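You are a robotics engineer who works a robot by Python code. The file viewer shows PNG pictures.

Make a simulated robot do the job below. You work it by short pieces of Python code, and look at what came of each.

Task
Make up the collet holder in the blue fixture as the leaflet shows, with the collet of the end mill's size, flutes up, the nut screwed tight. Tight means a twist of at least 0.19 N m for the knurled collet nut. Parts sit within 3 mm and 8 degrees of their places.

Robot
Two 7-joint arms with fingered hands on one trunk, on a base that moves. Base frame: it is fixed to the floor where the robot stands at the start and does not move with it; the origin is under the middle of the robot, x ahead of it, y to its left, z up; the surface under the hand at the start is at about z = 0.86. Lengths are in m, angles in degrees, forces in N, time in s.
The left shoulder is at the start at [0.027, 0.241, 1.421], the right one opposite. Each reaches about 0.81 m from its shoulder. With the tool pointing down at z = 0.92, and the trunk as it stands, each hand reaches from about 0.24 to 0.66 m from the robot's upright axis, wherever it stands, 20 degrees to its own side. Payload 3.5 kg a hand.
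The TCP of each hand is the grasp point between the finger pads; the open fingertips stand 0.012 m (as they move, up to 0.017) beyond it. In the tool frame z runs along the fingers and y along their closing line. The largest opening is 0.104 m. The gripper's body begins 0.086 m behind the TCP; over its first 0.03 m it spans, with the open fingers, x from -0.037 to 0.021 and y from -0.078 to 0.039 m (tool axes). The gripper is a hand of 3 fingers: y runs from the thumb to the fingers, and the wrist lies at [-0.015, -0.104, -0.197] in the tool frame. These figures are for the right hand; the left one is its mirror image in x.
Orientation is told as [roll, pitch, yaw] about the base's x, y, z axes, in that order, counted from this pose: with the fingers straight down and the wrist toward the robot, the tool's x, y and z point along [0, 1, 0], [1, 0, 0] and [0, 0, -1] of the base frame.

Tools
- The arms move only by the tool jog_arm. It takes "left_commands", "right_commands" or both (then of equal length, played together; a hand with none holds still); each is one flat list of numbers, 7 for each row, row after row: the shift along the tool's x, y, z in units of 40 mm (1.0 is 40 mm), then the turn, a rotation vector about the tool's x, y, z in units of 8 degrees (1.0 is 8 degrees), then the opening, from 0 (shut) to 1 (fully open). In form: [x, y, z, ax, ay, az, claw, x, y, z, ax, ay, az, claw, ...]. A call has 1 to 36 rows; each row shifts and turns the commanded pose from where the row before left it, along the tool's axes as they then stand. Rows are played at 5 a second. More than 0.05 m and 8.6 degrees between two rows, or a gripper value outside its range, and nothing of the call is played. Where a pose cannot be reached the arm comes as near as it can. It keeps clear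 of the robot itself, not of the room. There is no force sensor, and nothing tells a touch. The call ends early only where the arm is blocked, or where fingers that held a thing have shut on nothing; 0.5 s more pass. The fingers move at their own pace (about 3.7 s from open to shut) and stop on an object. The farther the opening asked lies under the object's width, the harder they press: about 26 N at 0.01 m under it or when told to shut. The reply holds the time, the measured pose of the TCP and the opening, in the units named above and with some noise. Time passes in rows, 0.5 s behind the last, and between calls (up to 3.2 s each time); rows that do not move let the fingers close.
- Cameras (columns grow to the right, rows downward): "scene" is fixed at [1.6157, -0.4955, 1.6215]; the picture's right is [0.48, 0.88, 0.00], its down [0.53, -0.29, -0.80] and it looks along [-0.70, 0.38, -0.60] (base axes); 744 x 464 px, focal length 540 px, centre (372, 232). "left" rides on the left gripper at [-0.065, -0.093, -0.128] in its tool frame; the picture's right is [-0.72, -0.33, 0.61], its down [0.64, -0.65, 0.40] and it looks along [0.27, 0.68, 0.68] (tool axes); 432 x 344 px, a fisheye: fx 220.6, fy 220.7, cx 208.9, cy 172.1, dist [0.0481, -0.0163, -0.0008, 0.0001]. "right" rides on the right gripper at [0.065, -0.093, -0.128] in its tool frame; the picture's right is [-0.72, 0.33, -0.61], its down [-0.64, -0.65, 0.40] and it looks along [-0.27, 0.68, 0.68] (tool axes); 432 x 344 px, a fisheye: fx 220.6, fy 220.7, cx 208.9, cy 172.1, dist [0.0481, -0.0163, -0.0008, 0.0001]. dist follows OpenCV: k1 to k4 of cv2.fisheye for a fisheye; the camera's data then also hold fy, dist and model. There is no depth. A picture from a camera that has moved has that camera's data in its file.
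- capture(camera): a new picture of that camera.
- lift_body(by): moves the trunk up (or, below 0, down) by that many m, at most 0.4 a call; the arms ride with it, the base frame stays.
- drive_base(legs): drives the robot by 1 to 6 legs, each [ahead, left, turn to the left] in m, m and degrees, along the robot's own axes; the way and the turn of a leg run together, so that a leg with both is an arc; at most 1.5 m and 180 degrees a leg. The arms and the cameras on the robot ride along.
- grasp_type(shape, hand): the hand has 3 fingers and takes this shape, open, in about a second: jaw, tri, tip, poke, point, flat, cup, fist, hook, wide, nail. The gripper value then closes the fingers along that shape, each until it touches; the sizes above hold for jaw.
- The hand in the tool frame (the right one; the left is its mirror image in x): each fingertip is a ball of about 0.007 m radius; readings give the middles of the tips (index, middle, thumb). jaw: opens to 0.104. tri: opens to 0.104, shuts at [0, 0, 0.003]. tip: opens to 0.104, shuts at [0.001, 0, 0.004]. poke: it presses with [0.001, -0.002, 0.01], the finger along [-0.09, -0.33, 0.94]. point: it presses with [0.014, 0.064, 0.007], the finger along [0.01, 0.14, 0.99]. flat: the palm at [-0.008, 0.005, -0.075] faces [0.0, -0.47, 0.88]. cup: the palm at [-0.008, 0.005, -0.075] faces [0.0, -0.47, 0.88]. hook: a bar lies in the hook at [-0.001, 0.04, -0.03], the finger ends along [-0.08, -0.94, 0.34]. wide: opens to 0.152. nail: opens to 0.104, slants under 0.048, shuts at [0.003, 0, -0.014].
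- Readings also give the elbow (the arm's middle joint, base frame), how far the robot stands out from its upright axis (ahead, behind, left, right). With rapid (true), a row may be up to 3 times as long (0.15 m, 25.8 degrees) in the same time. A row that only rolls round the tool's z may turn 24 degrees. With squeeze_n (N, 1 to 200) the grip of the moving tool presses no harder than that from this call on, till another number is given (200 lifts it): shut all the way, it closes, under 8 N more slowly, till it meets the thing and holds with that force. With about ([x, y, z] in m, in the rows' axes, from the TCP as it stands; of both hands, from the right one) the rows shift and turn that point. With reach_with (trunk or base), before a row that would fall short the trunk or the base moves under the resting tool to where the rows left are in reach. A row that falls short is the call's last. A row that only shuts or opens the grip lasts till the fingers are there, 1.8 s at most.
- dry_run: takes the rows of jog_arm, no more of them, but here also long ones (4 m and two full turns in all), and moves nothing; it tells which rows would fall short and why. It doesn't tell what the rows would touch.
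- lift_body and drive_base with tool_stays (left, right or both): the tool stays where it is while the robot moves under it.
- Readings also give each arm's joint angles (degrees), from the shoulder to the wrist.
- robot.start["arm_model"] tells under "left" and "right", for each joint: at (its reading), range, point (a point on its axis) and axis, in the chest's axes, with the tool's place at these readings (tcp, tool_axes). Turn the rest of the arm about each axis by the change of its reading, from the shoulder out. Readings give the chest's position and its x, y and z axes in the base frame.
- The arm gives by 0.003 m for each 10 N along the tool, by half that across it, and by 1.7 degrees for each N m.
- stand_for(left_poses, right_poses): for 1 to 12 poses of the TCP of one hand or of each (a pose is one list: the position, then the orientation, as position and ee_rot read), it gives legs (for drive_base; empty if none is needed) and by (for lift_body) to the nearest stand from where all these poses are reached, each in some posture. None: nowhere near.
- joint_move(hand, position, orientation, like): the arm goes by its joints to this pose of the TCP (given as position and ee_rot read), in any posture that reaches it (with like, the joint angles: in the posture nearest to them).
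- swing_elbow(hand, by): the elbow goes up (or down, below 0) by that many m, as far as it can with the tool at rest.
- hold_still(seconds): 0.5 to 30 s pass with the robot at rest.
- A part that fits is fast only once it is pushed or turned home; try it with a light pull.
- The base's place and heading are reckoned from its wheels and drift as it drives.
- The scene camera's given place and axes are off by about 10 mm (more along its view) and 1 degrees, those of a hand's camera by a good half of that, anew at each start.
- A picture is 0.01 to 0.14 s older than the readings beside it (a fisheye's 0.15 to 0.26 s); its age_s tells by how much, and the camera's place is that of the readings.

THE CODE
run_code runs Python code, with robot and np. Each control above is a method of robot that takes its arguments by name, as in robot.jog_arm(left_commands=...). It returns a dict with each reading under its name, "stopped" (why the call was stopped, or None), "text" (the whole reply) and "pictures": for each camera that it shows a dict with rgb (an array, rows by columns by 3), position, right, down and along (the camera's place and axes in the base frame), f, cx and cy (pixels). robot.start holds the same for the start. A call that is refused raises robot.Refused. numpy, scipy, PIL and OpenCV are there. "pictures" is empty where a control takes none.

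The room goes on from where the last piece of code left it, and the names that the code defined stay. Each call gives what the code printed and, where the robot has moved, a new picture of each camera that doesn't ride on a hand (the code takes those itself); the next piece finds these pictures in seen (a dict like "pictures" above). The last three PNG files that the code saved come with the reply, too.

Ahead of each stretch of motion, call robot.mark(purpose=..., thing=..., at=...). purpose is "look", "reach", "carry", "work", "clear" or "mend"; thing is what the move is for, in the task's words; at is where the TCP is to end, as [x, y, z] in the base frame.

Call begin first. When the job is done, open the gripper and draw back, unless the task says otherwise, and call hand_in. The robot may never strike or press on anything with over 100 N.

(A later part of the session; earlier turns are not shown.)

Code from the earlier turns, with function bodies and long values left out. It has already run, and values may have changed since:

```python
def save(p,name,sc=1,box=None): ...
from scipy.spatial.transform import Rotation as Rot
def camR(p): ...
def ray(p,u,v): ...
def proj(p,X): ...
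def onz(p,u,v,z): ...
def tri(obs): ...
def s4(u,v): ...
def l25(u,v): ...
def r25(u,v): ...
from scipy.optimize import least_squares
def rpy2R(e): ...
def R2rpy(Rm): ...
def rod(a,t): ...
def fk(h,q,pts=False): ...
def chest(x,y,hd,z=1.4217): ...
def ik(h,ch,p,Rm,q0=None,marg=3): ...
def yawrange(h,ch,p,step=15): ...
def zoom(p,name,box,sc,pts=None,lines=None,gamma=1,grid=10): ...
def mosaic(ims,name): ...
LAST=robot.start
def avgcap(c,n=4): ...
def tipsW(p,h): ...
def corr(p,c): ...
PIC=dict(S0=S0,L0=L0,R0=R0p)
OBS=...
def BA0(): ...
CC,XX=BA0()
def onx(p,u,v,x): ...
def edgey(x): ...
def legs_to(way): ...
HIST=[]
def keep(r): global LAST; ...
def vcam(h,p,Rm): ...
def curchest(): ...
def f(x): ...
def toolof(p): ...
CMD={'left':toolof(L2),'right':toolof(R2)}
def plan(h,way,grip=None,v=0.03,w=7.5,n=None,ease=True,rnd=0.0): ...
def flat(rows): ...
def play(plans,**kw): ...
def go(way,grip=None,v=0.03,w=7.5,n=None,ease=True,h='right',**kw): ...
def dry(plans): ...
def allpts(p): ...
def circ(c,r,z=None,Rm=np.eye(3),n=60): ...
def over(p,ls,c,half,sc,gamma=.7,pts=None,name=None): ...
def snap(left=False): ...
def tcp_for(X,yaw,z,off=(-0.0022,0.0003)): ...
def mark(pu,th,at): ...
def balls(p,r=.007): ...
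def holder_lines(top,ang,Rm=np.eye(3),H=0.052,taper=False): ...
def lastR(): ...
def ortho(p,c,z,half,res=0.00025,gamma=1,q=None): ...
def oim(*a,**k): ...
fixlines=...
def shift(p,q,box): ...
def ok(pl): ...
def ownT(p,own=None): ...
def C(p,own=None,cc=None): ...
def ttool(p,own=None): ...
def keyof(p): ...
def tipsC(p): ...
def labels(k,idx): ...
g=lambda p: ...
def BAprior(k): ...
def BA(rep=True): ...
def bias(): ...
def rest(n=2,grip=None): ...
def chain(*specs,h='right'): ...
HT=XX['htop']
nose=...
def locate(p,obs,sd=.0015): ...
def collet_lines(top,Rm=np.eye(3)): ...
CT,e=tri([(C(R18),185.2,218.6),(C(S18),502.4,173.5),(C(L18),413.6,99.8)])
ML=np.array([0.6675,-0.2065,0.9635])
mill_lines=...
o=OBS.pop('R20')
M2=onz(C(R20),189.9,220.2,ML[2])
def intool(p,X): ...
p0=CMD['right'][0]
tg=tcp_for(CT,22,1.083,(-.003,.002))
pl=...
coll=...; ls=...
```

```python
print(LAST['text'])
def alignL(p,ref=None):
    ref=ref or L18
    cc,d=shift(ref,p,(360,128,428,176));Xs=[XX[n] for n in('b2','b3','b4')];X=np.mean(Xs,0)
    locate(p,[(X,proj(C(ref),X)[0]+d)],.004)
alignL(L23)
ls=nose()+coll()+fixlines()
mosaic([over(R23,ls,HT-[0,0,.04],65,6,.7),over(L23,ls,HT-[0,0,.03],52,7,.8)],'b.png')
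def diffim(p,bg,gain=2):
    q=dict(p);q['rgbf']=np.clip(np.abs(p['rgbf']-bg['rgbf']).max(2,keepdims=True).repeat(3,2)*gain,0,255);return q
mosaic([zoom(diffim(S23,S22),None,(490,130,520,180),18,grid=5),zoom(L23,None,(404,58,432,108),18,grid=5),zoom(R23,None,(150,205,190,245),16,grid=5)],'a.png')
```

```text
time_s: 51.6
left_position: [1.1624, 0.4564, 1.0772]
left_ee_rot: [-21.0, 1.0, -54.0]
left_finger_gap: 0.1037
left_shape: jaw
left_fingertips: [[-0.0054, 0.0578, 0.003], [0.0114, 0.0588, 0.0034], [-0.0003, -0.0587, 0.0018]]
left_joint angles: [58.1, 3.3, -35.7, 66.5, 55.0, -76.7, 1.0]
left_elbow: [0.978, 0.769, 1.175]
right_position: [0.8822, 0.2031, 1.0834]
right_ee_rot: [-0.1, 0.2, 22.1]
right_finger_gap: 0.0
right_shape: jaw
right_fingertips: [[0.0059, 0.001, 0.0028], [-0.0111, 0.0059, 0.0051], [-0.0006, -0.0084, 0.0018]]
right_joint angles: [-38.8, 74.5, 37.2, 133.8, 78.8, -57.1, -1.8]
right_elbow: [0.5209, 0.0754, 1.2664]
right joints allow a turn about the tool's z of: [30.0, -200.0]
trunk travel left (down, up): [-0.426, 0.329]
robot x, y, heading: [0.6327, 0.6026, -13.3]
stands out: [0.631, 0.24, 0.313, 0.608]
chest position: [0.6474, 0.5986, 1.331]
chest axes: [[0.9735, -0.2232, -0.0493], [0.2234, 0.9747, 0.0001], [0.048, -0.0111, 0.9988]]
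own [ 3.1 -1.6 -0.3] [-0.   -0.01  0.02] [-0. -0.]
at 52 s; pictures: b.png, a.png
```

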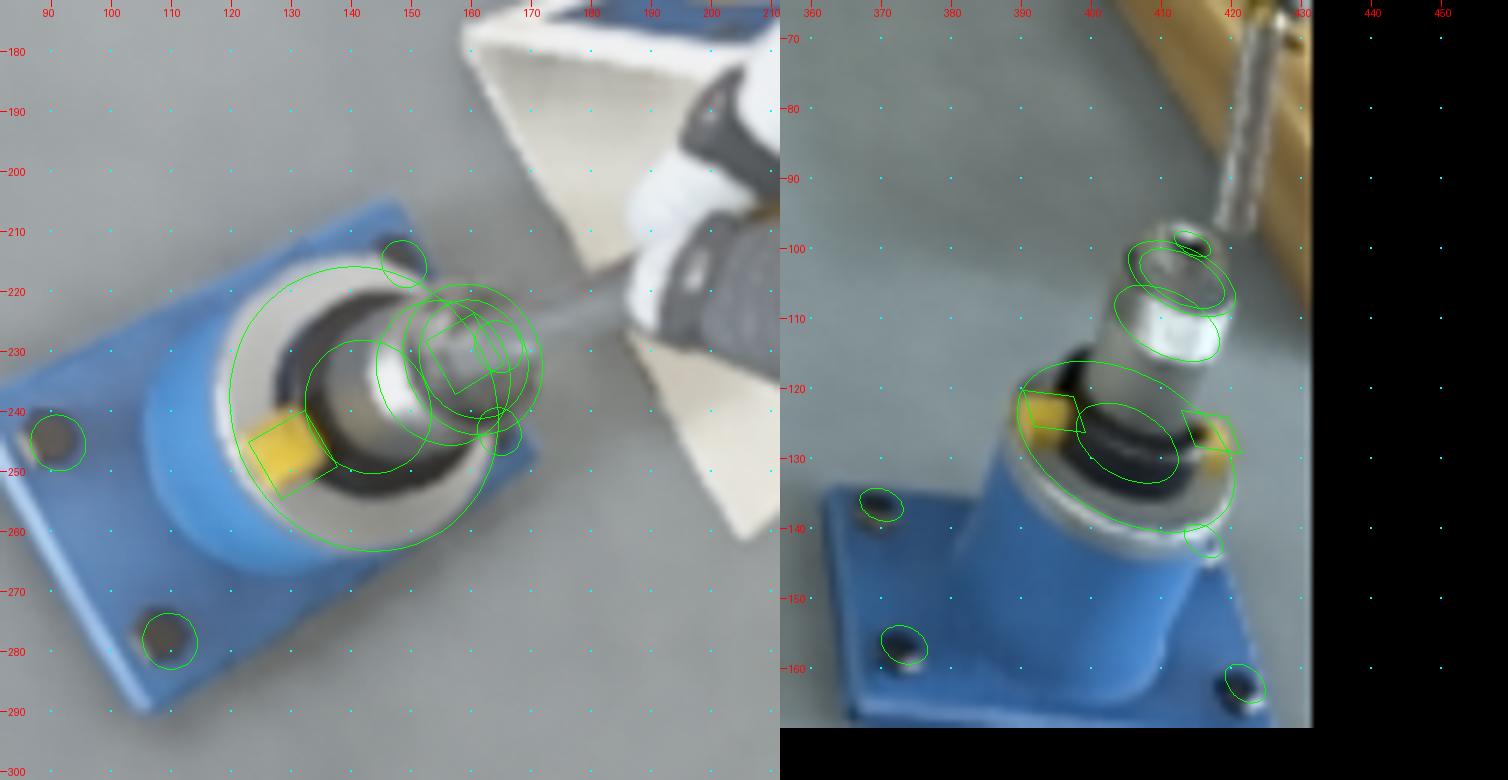

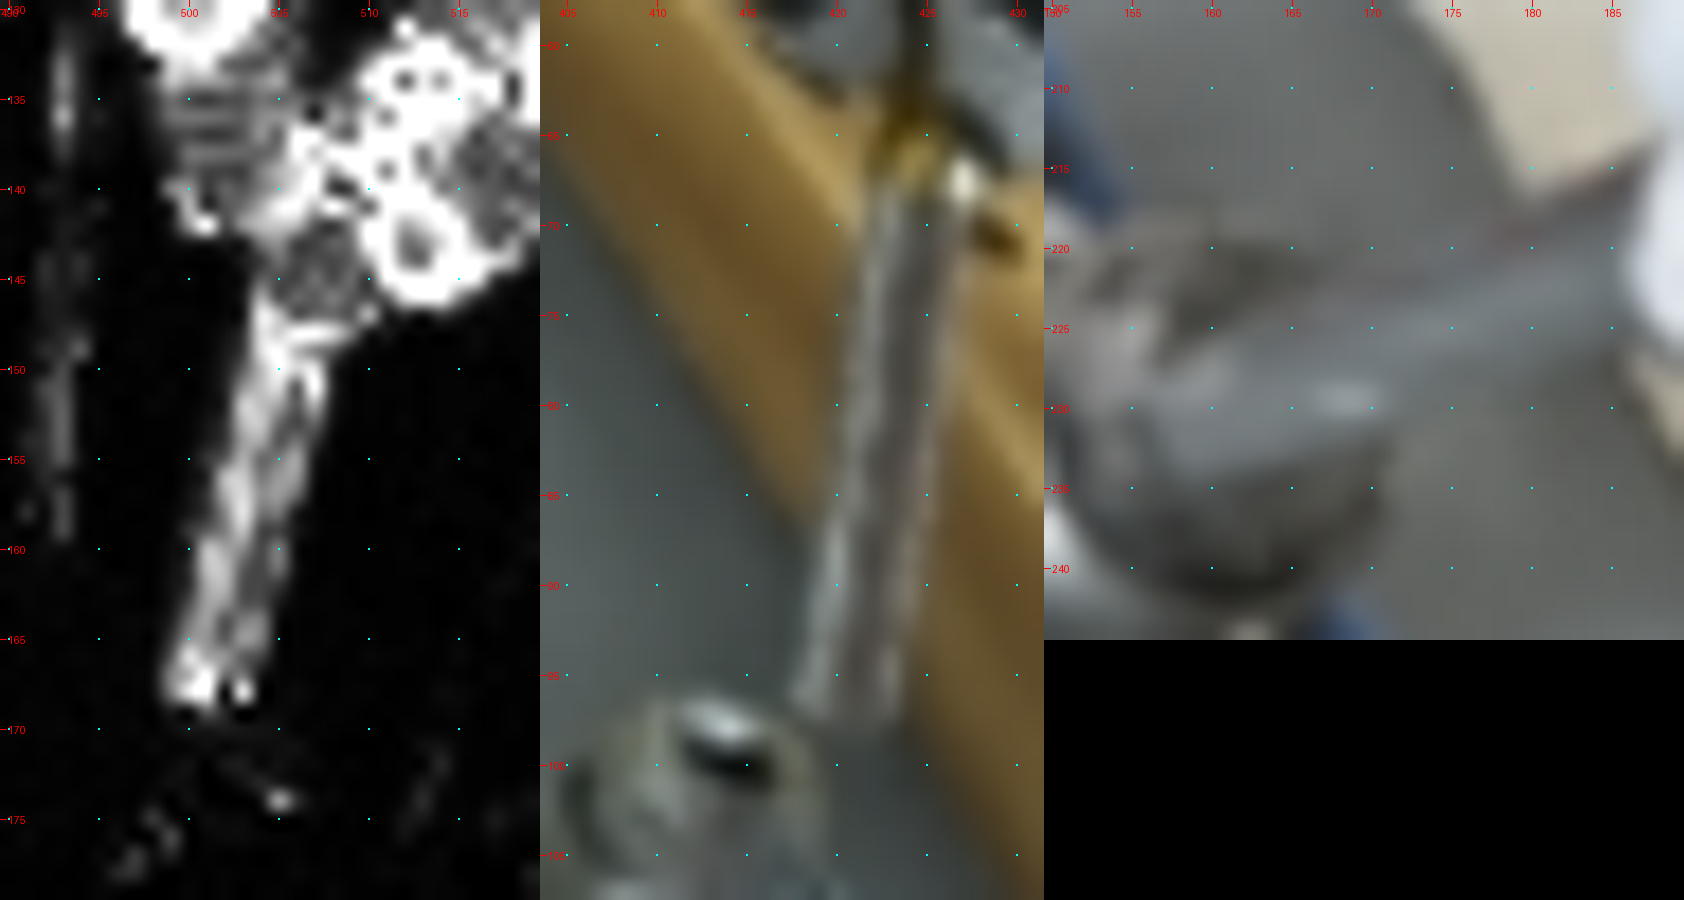

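```python
CT=np.array([0.8907,0.2006,1.0012]);print(proj(C(S23),CT))
locate(L23,[(CT,(413.9,98.9)),(CT,(413.9,98.9)),(XX['b2'],(369.2,137.0)),(XX['b3'],(372.5,157.0)),(XX['b4'],(421.4,162.6))],.004)
locate(R23,[(X,proj(C(R23,np.zeros(6)),X)[0]+d) for X,d in[(XX['b1'],(-.6,-.9)),(XX['b4'],(-.7,-.7)),(HT,(-.6,-.6))]])
def fitaxis(axis_obs,end_obs,x0):
    def f(x):
        b=x[:3];d=np.r_[x[3:5],1.];d/=np.linalg.norm(d);r=[]
        for p,uvs in axis_obs:
            for uv in uvs:
                o,w=ray(C(p),*uv);n=np.cross(w,d);n/=np.linalg.norm(n);r.append((b-o)@n*1000)
        for p,uv in end_obs: r+=list((proj(C(p),b)[0]-uv)*.7)
        return np.array(r)
    s=least_squares(f,np.r_[x0,0,0],x_scale=[.001]*3+[.01]*2);d=np.r_[s.x[3:5],1.];d/=np.linalg.norm(d)
    print('res',s.fun.round(1),'\nfoot-CT mm',((s.x[:3]-CT)*1000).round(2),'lean deg x,y',np.degrees(np.arctan(s.x[3:5])).round(1));return s.x[:3],d
foot,ax=fitaxis([(S23,[(501.3,167),(503.0,160),(505.2,151)]),(L23,[(420.6,95),(422.5,83),(424.45,70)]),(R23,[(163,229.3),(184,220.8)])],[(S23,(501.2,167.5)),(L23,(420.3,96.5)),(R23,(160.3,230.3))],CT)
print(intool(R23,foot),intool(R23,foot+ax*.08))
ls=mill_lines(foot+ax*.08,ax,.08)+nose()+coll()
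mosaic([over(R23,ls,CT+[0,0,.035],36,8,.7),over(S23,ls,CT+[0,0,.035],28,10,.8),over(L23,ls,CT+[0,0,.035],32,9,.8)],'a.png')
```

```text
[[502.3935 173.7184]]
own [ 0.7 -3.2 -1. ] [-0.03 -0.02  0.01] [ 0.   0.1  0.   0.1 -0.  -0.1 -0.1 -0.   0.  -0.1]
own [ 0.1 -1.1  0.2] [-0.06  0.    0.01] [-0.   0.2  0.2  0.  -0.1 -0.1]
res [-0.4 -0.5 -0.7 -0.3 -0.1 -0.4 -0.6 -1.  -0.2  0.3 -0.1 -0.2 -0.  -0.3] 
foot-CT mm [-9.66  2.18  8.24] lean deg x,y [ 6.2 -2.2]
[ 0.0015 -0.0018  0.0735] [-0.0046  0.0049 -0.006 ]
at 52 s; pictures: a.png
```

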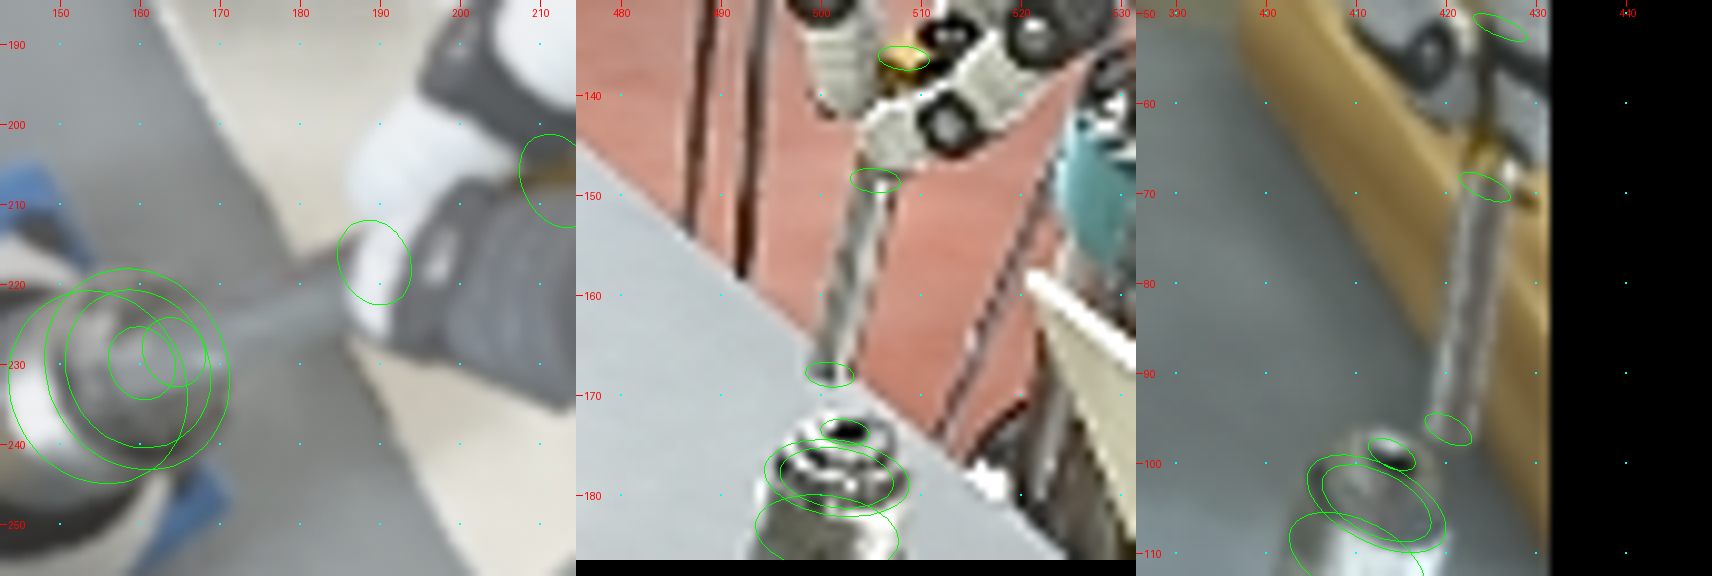

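```python
print(robot.dry_run(right_commands=[0,0,0,0,0,0,0])['text'])
print(CMD['right'][0]+np.array(LAST['right_fingertips'])@CMD['right'][1].T)
print(toolof(R23)[0]+np.array(LAST['right_fingertips'])@toolof(R23)[1].T)
for r in HIST[3:]:
    ch=np.array(r['chest position']),np.array(r['chest axes']).T;p,Rm=fk('right',r['right_joint angles']);p=ch[0]+ch[1]@p
    if 'cmd' in r: print(r['time_s'],ch[0],'fk-cmd',((p-r['cmd']['right'][0])*1000).round(1),'read-cmd',((r['right_position']-r['cmd']['right'][0])*1000).round(1),r['right_elbow'])
print(R23['age_s'],S23['age_s'],L23['age_s'],seen['scene']['age_s'],shift(S23,dict(rgbf=seen['scene']['rgb'].astype(float)),(490,90,530,140)))
```

```text
every row is in reach
right fingertips at the last pose, as now bent (base frame): [[0.885, 0.209, 1.08], [0.897, 0.196, 1.078], [0.879, 0.2, 1.081]]
[[0.8866 0.2086 1.0802]
 [0.8975 0.1947 1.0779]
 [0.8803 0.1991 1.0812]]
[[0.8819 0.209  1.0799]
 [0.8929 0.1951 1.0776]
 [0.8757 0.1995 1.0809]]
12.9 [0.6365 0.6005 1.4219] fk-cmd [-0.3 -3.   0.9] read-cmd [-0.2 -1.2 -0.7] [0.4058, 0.2921, 1.2]
14.1 [0.6365 0.6005 1.4219] fk-cmd [-0.6 -0.5  1.4] read-cmd [-1.5 -0.2 -0.3] [0.4146, 0.3025, 1.1912]
15.4 [0.6364 0.6002 1.4219] fk-cmd [-1.5 -1.   0.8] read-cmd [-1.9 -0.4 -0.7] [0.4146, 0.3025, 1.1912]
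19.8 [0.6365 0.6002 1.4218] fk-cmd [-1.1 -1.9  0.5] read-cmd [-1.2 -1.  -0.4] [0.5318, 0.1056, 1.2781]
21.4 [0.6366 0.6002 1.4218] fk-cmd [-1.2 -1.3  2.3] read-cmd [-0.5 -0.1  1.6] [0.5285, 0.1234, 1.2513]
22.5 [0.6362 0.6023 1.4219] fk-cmd [-0.8  1.   4.4] read-cmd [-2.   0.7  3. ] [0.5348, 0.1284, 1.2413]
23.2 [0.6358 0.6024 1.4219] fk-cmd [-0.9  0.9  6.8] read-cmd [0.2 1.  6.4] [0.5337, 0.127, 1.2419]
25.3 [0.6367 0.602  1.4211] fk-cmd [-0.3  0.6  1.7] read-cmd [-1.1  0.7  1.3] [0.528, 0.1152, 1.2676]
27.9 [0.6374 0.6017 1.4213] fk-cmd [-1.   1.4 -0.6] read-cmd [-2.4  1.9 -1.3] [0.4629, 0.143, 1.2667]
30.6 [0.6372 0.602  1.4213] fk-cmd [-0.6  0.6  2.3] read-cmd [-1.6  0.7  3.1] [0.4902, 0.1411, 1.2487]
34.6 [0.6372 0.6018 1.4214] fk-cmd [-0.7  1.9 -0.7] read-cmd [-2.5  3.   0.3] [0.5286, 0.0974, 1.2937]
36.0 [0.6372 0.6022 1.4214] fk-cmd [1.2 1.7 3. ] read-cmd [-0.1  1.5  3.9] [0.529, 0.1087, 1.2735]
38.0 [0.6373 0.6019 1.4214] fk-cmd [-0.4  0.6 -1. ] read-cmd [-1.9 -0.3 -0.3] [0.5309, 0.0987, 1.2914]
43.1 [0.6466 0.5992 1.3312] fk-cmd [-0.7  0.1  1.8] read-cmd [-0.1  0.8 -0.4] [0.4827, 0.1215, 1.199]
46.2 [0.6472 0.6001 1.3326] fk-cmd [-1.7  0.5  1.7] read-cmd [-1.   0.6  1. ] [0.4867, 0.1222, 1.1923]
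47.3 [0.6471 0.6    1.3326] fk-cmd [-1.2  0.6  1.1] read-cmd [-1.1 -0.3  0.4] [0.4833, 0.123, 1.1961]
51.6 [0.6474 0.5986 1.331 ] fk-cmd [-3.9 -1.2  0.5] read-cmd [-5.7  0.3  0.4] [0.5209, 0.0754, 1.2664]
0.202 0.04 0.177 0.04 (1.0, array([-0.0002,  0.0028]))
at 52 s; pictures: scene
```

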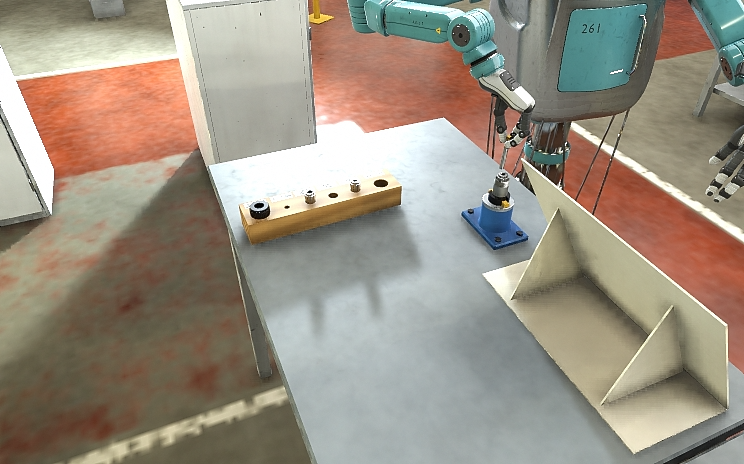

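```python
def correct(p,foot,ax,goal,k=1.0):
    t=ttool(p);rv=np.cross(ax,[0,0,1.]);dR=Rot.from_rotvec(k*rv/np.linalg.norm(rv)*np.arcsin(np.linalg.norm(rv))).as_matrix()
    newp=goal+dR@(t[0]-foot);return CMD['right'][0]+newp-t[0],dR@CMD['right'][1]
w=correct(R23,foot,ax,CT+[-.001,0,.004]);print(w[0],R2rpy(w[1]))
pl=chain(dict(way=[w],n=3),rest(1))
def view_mill(i):
    Rp,Sp,Lp=PIC['R%d'%i],PIC['S%d'%i],PIC['L%d'%i]
    cc,d=shift(L23,Lp,(360,128,428,176));Xs=[CT,XX['b2'],XX['b3'],XX['b4']];locate(Lp,[(X,proj(C(L23),X)[0]+d) for X in Xs],.004)
    vert=lambda p:[proj(C(p),CT+np.array([[0,0,0],[0,0,.02],[0,0,.04],[0,0,.06]])+s*.005*(lambda v:v/np.linalg.norm(v))(np.cross(CT-C(p)['position'],[0,0,1]))) for s in(-1,1)]+[proj(C(p),circ(CT,.005))]
    mosaic([zoom(Sp,None,(490,135,520,185),18,lines=vert(Sp),grid=5),zoom(Lp,None,(404,60,432,110),18,lines=vert(Lp),grid=5),over(Rp,fixlines()[2:]+nose()+coll(),CT-[0,0,.03],55,6,.7)],'a.png')
    u,v=proj(C(Rp),CT)[0].astype(int)
    mosaic([zoom(diffim(Sp,S22),None,(490,135,520,185),18,grid=5),zoom(Lp,None,(404,60,432,110),18,grid=5),zoom(Rp,None,(u-18,v-22,u+24,v+20),16,grid=5)],'b.png')
if ok(pl): play(pl);snap(True);view_mill(24)
```

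```text
[0.8886 0.2034 1.0786] [-4.3651 -4.915  22.1874]
right t 52.6 stop None cmd [0.8886 0.2034 1.0786] [-4.37 -4.91 22.19] read [0.8863, 0.203, 1.0775] [-4.4, -5.0, 22.2] gap 0.0 q [-40.1, 68.7, 36.8, 136.9, 71.5, -53.7, -3.6]
snap 24 tool [0.8879 0.2033 1.0772] [-4.19 -4.87 22.27] -cmd mm [-0.7 -0.1 -1.3] tips [[0.0059, 0.001, 0.0028], [-0.0111, 0.0059, 0.0051], [-0.0006, -0.0084, 0.0018]]
own [ 0.6 -3.1 -0.4] [-0.01 -0.01  0.01] [ 0.   0.1  0.  -0.   0.  -0.  -0.  -0. ]
at 53 s; pictures: scene, a.png, b.png
```

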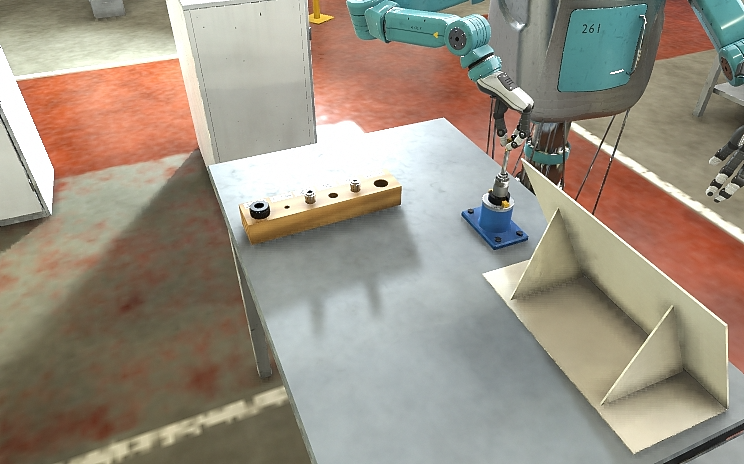

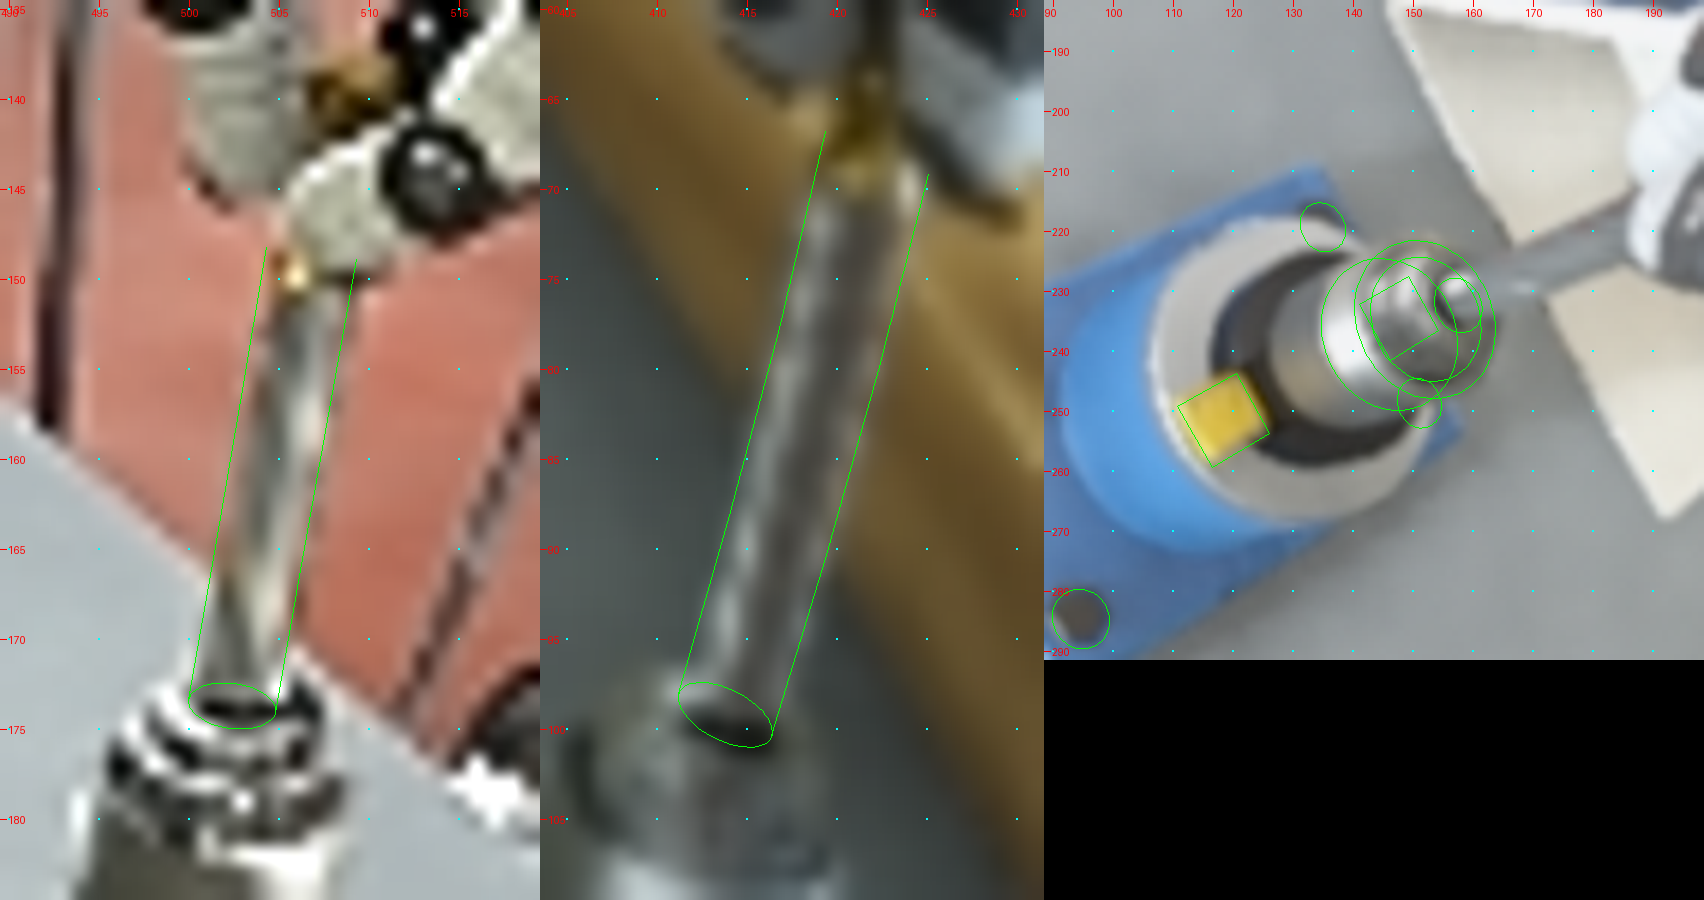

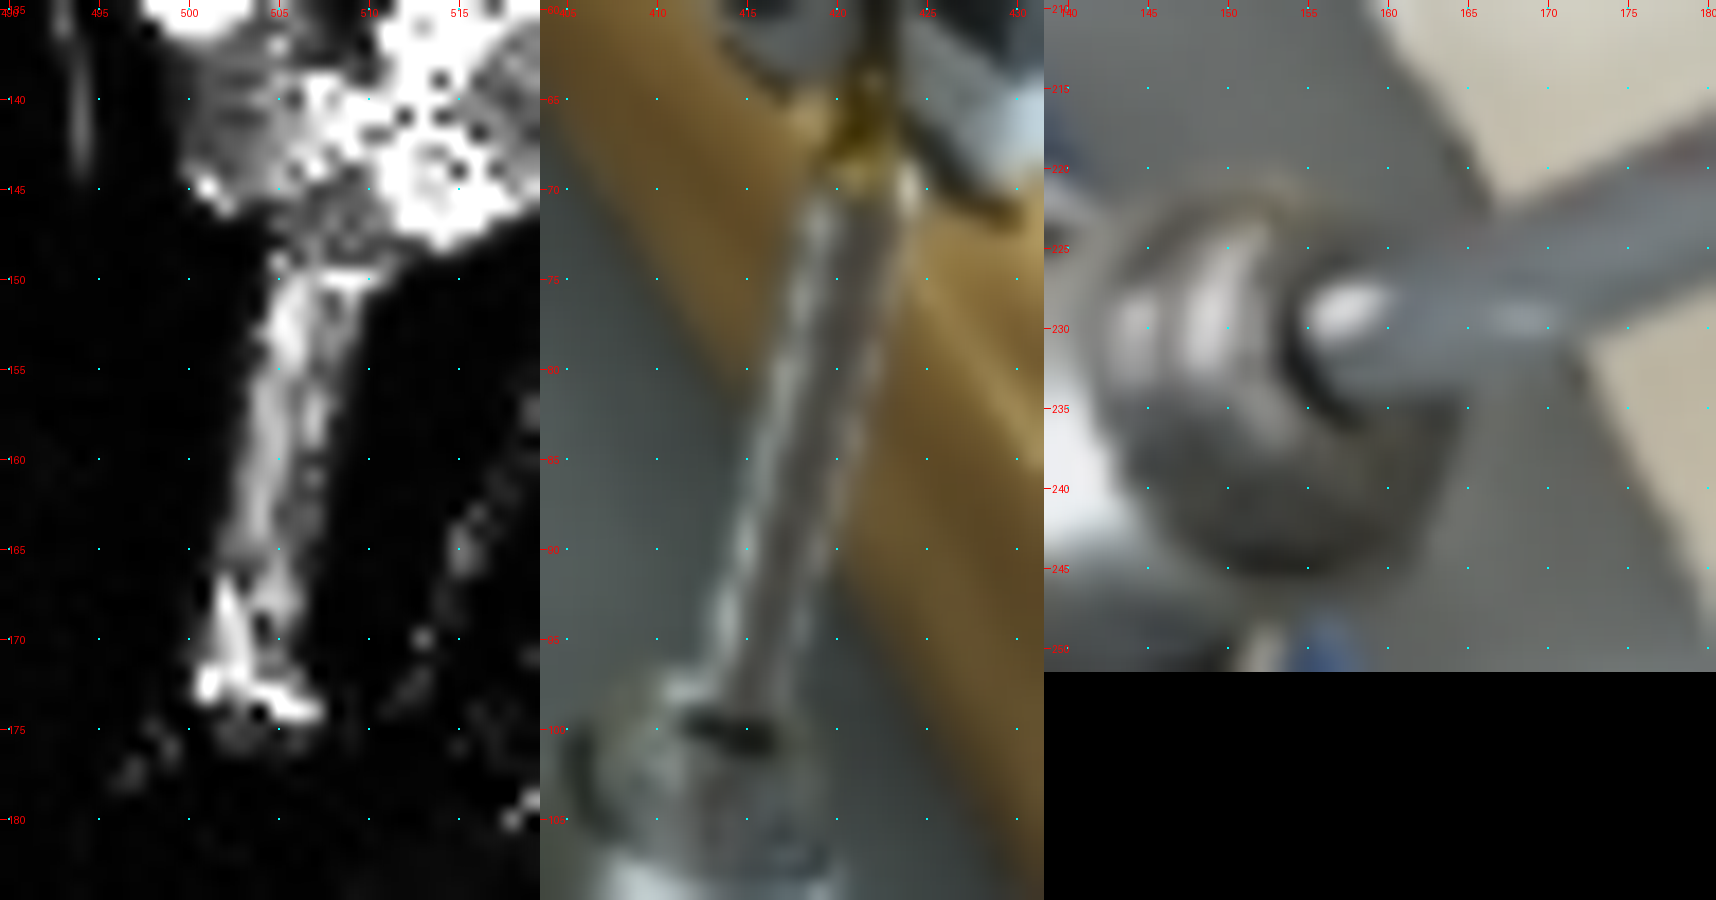

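```python
p0,Rm=CMD['right']
play(chain(dict(way=[(p0+[0,-.0008,-.0005],Rm)],n=1),dict(way=[(p0+[0,-.0008,-.011],Rm)],v=.003),rest(1)))
snap(True);view_mill(25)
```

```text
right t 54.1 stop None cmd [0.8886 0.2026 1.0676] [-4.37 -4.91 22.19] read [0.887, 0.2032, 1.0668] [-4.3, -5.1, 22.3] gap 0.0 q [-40.3, 68.6, 34.4, 136.3, 69.8, -51.8, -3.8]
snap 25 tool [0.8889 0.2035 1.0661] [-4.22 -4.99 22.32] -cmd mm [ 0.3  0.9 -1.5] tips [[0.0059, 0.001, 0.0028], [-0.0111, 0.0059, 0.0051], [-0.0006, -0.0084, 0.0018]]
own [ 0.8 -3.1 -0.5] [-0.01 -0.01  0.01] [ 0.   0.1  0.  -0.   0.  -0.  -0.  -0. ]
at 54 s; pictures: scene, a.png, b.png
```

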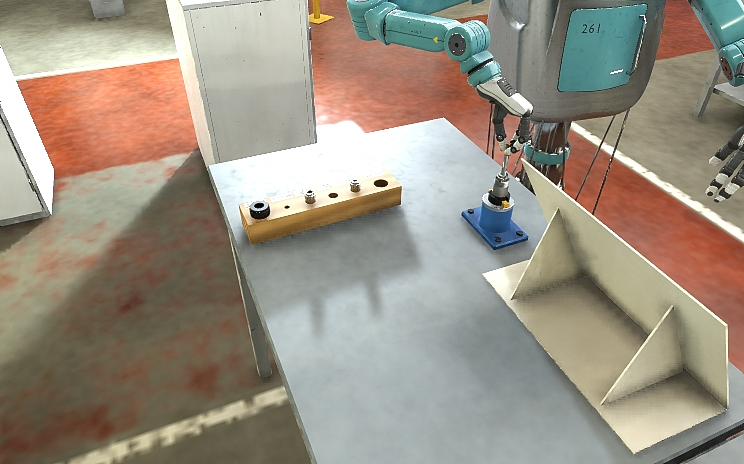

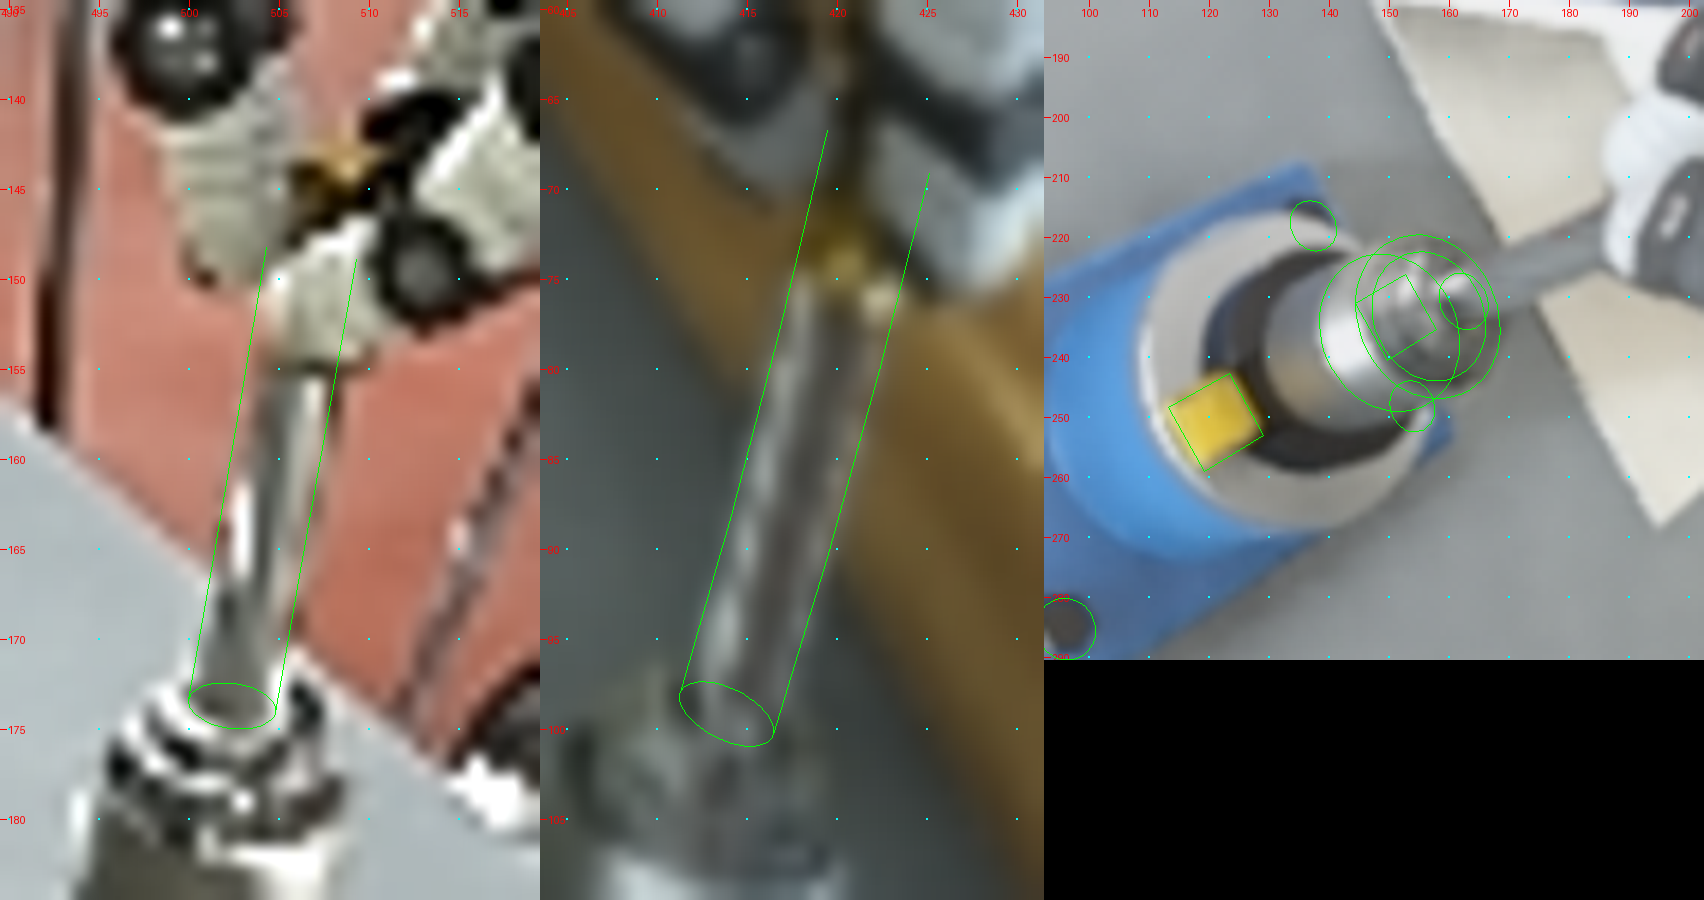

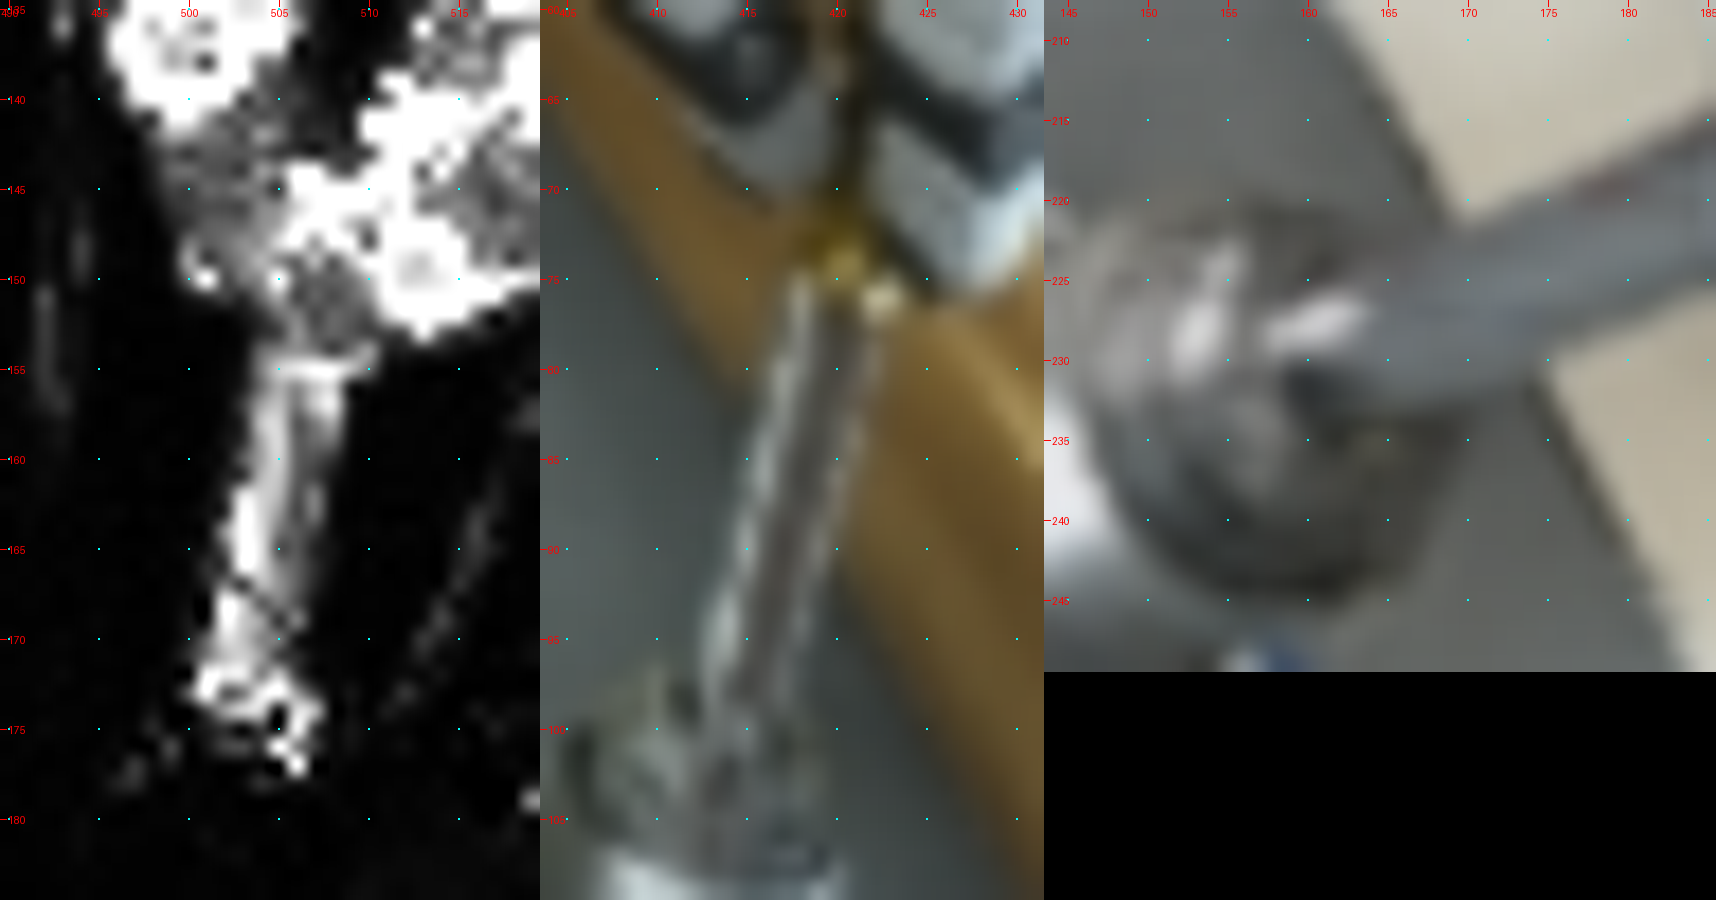

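```python
p0,Rm=CMD['right']
play(chain(dict(way=[(p0+[0,-.0006,-.010],Rm),(p0+[0,-.0007,-.036],Rm)],v=.006)))
snap(True)
def view3(i,c,ls=(),h=30):
    mosaic([over(PIC['R%d'%i],list(ls),c,h+10,7,.7),over(PIC['S%d'%i],list(ls),c,h-3,10,.8),over(PIC['L%d'%i],[],c,h,9,.8)],'a.png')
view3(26,CT+[0,0,.01],nose())
```

```text
right t 56.2 stop None cmd [0.8886 0.2019 1.0316] [-4.37 -4.91 22.19] read [0.8885, 0.2019, 1.0304] [-4.4, -5.0, 22.2] gap 0.0 q [-41.3, 69.9, 27.2, 133.2, 64.8, -44.5, -3.6]
snap 26 tool [0.8889 0.2019 1.0303] [-4.12 -5.06 22.28] -cmd mm [ 0.3  0.  -1.3] tips [[0.0059, 0.001, 0.0028], [-0.0111, 0.0059, 0.0051], [-0.0006, -0.0084, 0.0018]]
at 56 s; pictures: scene, a.png
```

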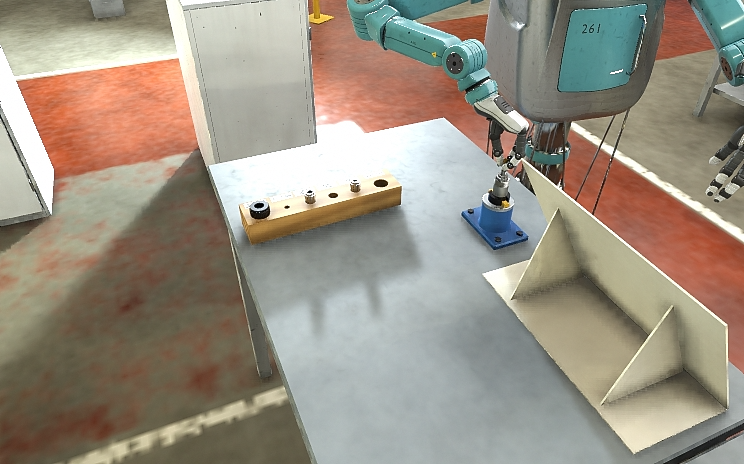

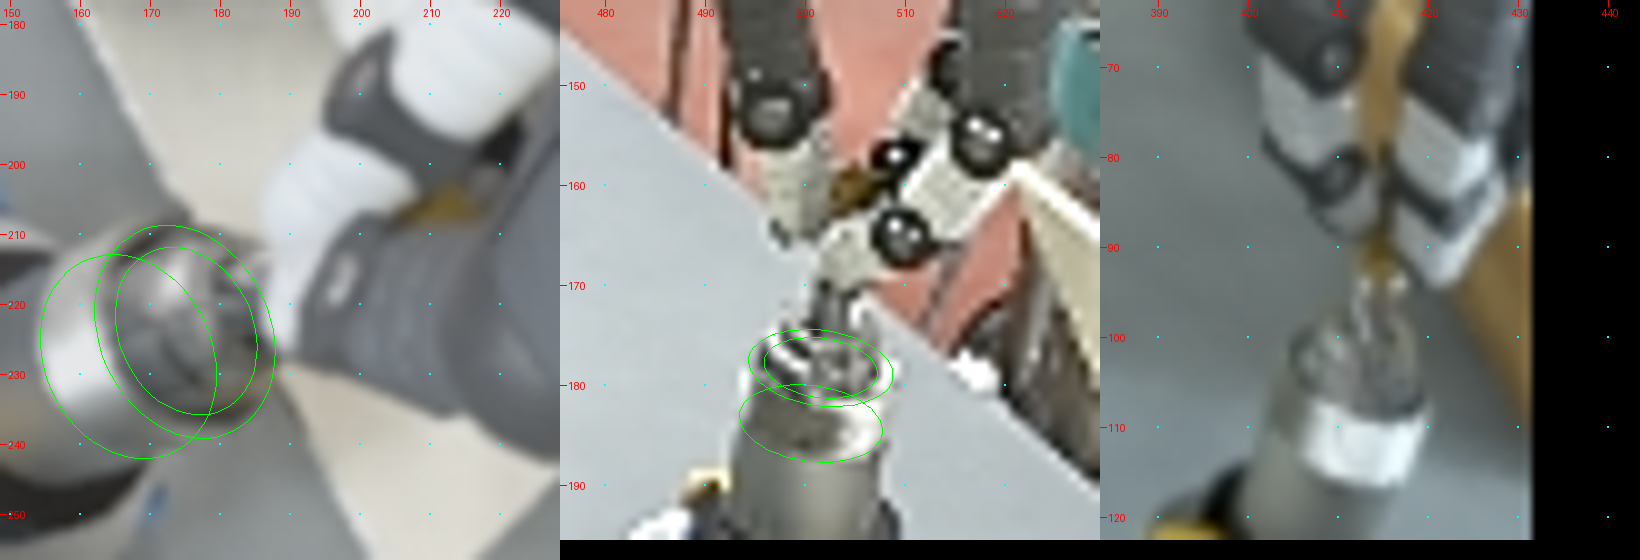

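```python
p0,Rm=CMD['right']
play(chain(dict(way=[(p0+[0,0,-.010],Rm)],v=.004)))
snap(True);view3(27,CT+[0,0,.01],nose())
```

```text
right t 57.3 stop None cmd [0.8886 0.2019 1.0216] [-4.37 -4.91 22.19] read [0.8881, 0.2032, 1.0252] [-4.6, -5.2, 22.4] gap 0.0 q [-40.6, 70.3, 25.0, 132.7, 63.2, -43.0, -2.9]
snap 27 tool [0.8893 0.2039 1.0242] [-4.5  -5.26 22.39] -cmd mm [0.7 1.9 2.7] tips [[0.0059, 0.001, 0.0028], [-0.0114, 0.0079, 0.0032], [-0.0006, -0.0084, 0.0018]]
at 57 s; pictures: scene, a.png
```

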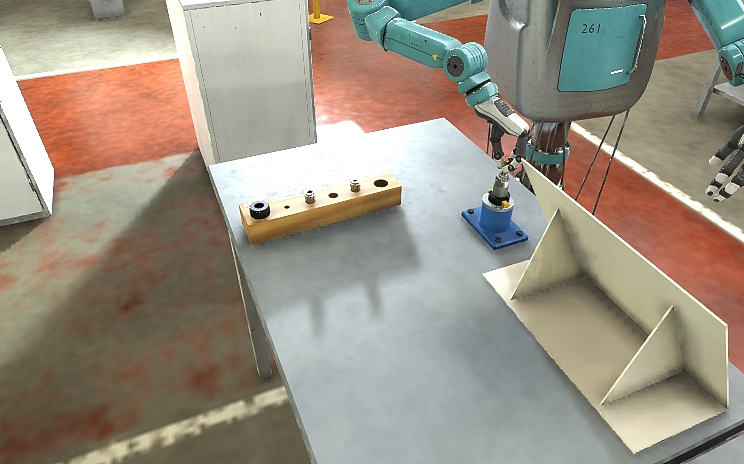

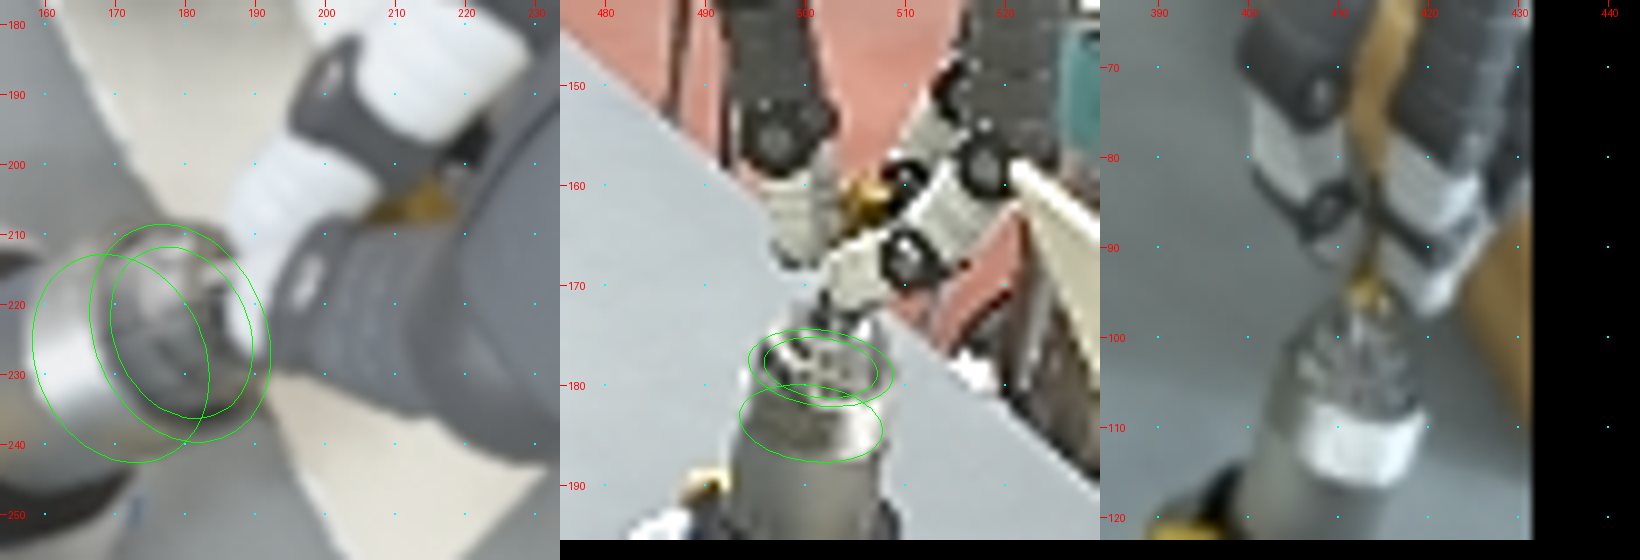

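```python
p0,Rm=CMD['right']
mark('clear','end mill',p0+[0,0,.04])
play(chain(dict(way=[(p0+[0,0,.004],Rm)],grip=.58,n=2),dict(way=[(p0+[0,0,.005],Rm)],n=3),dict(way=[(p0+[0,0,.04],[-2,-2,20])],v=.014),rest(1)))
snap(True);view3(28,CT+[0,0,.01],nose()+[circ(CT+[0,0,.031],.005)])
for y in(-70,-80,-90): print(y,ik('right',curchest(),tcp_for(XX['nut'],y,.928),rpy2R([0,0,y]),HIST[-8]['right_joint angles']))
```

```text
right t 59.4 stop None cmd [0.8886 0.2019 1.0616] [-2. -2. 20.] read [0.8892, 0.2028, 1.0621] [-2.2, -1.9, 19.9] gap 0.0625 q [-38.7, 72.8, 31.7, 134.9, 69.8, -52.4, 2.1]
snap 28 tool [0.8887 0.2033 1.0618] [-1.91 -1.96 19.84] -cmd mm [0.1 1.4 0.2] tips [[0.0058, 0.0367, 0.0041], [-0.0104, 0.0379, 0.005], [-0.0004, -0.0384, 0.0042]]
-70 (array([ -3.066 ,  60.9965,  30.8161,  35.0617,  58.0225, -42.206 ,  -5.6861]), np.float64(0.001625329571346851))
-80 (array([ -4.3659,  59.8321,  30.4943,  40.3192,  45.5789, -44.1203,  14.7464]), np.float64(0.0011497988510031454))
-90 (array([ -0.6863,  57.6948,  31.8881,  42.329 ,  31.7698, -48.9162,  29.2696]), np.float64(0.0042887324081799716))
at 59 s; pictures: scene, a.png
```

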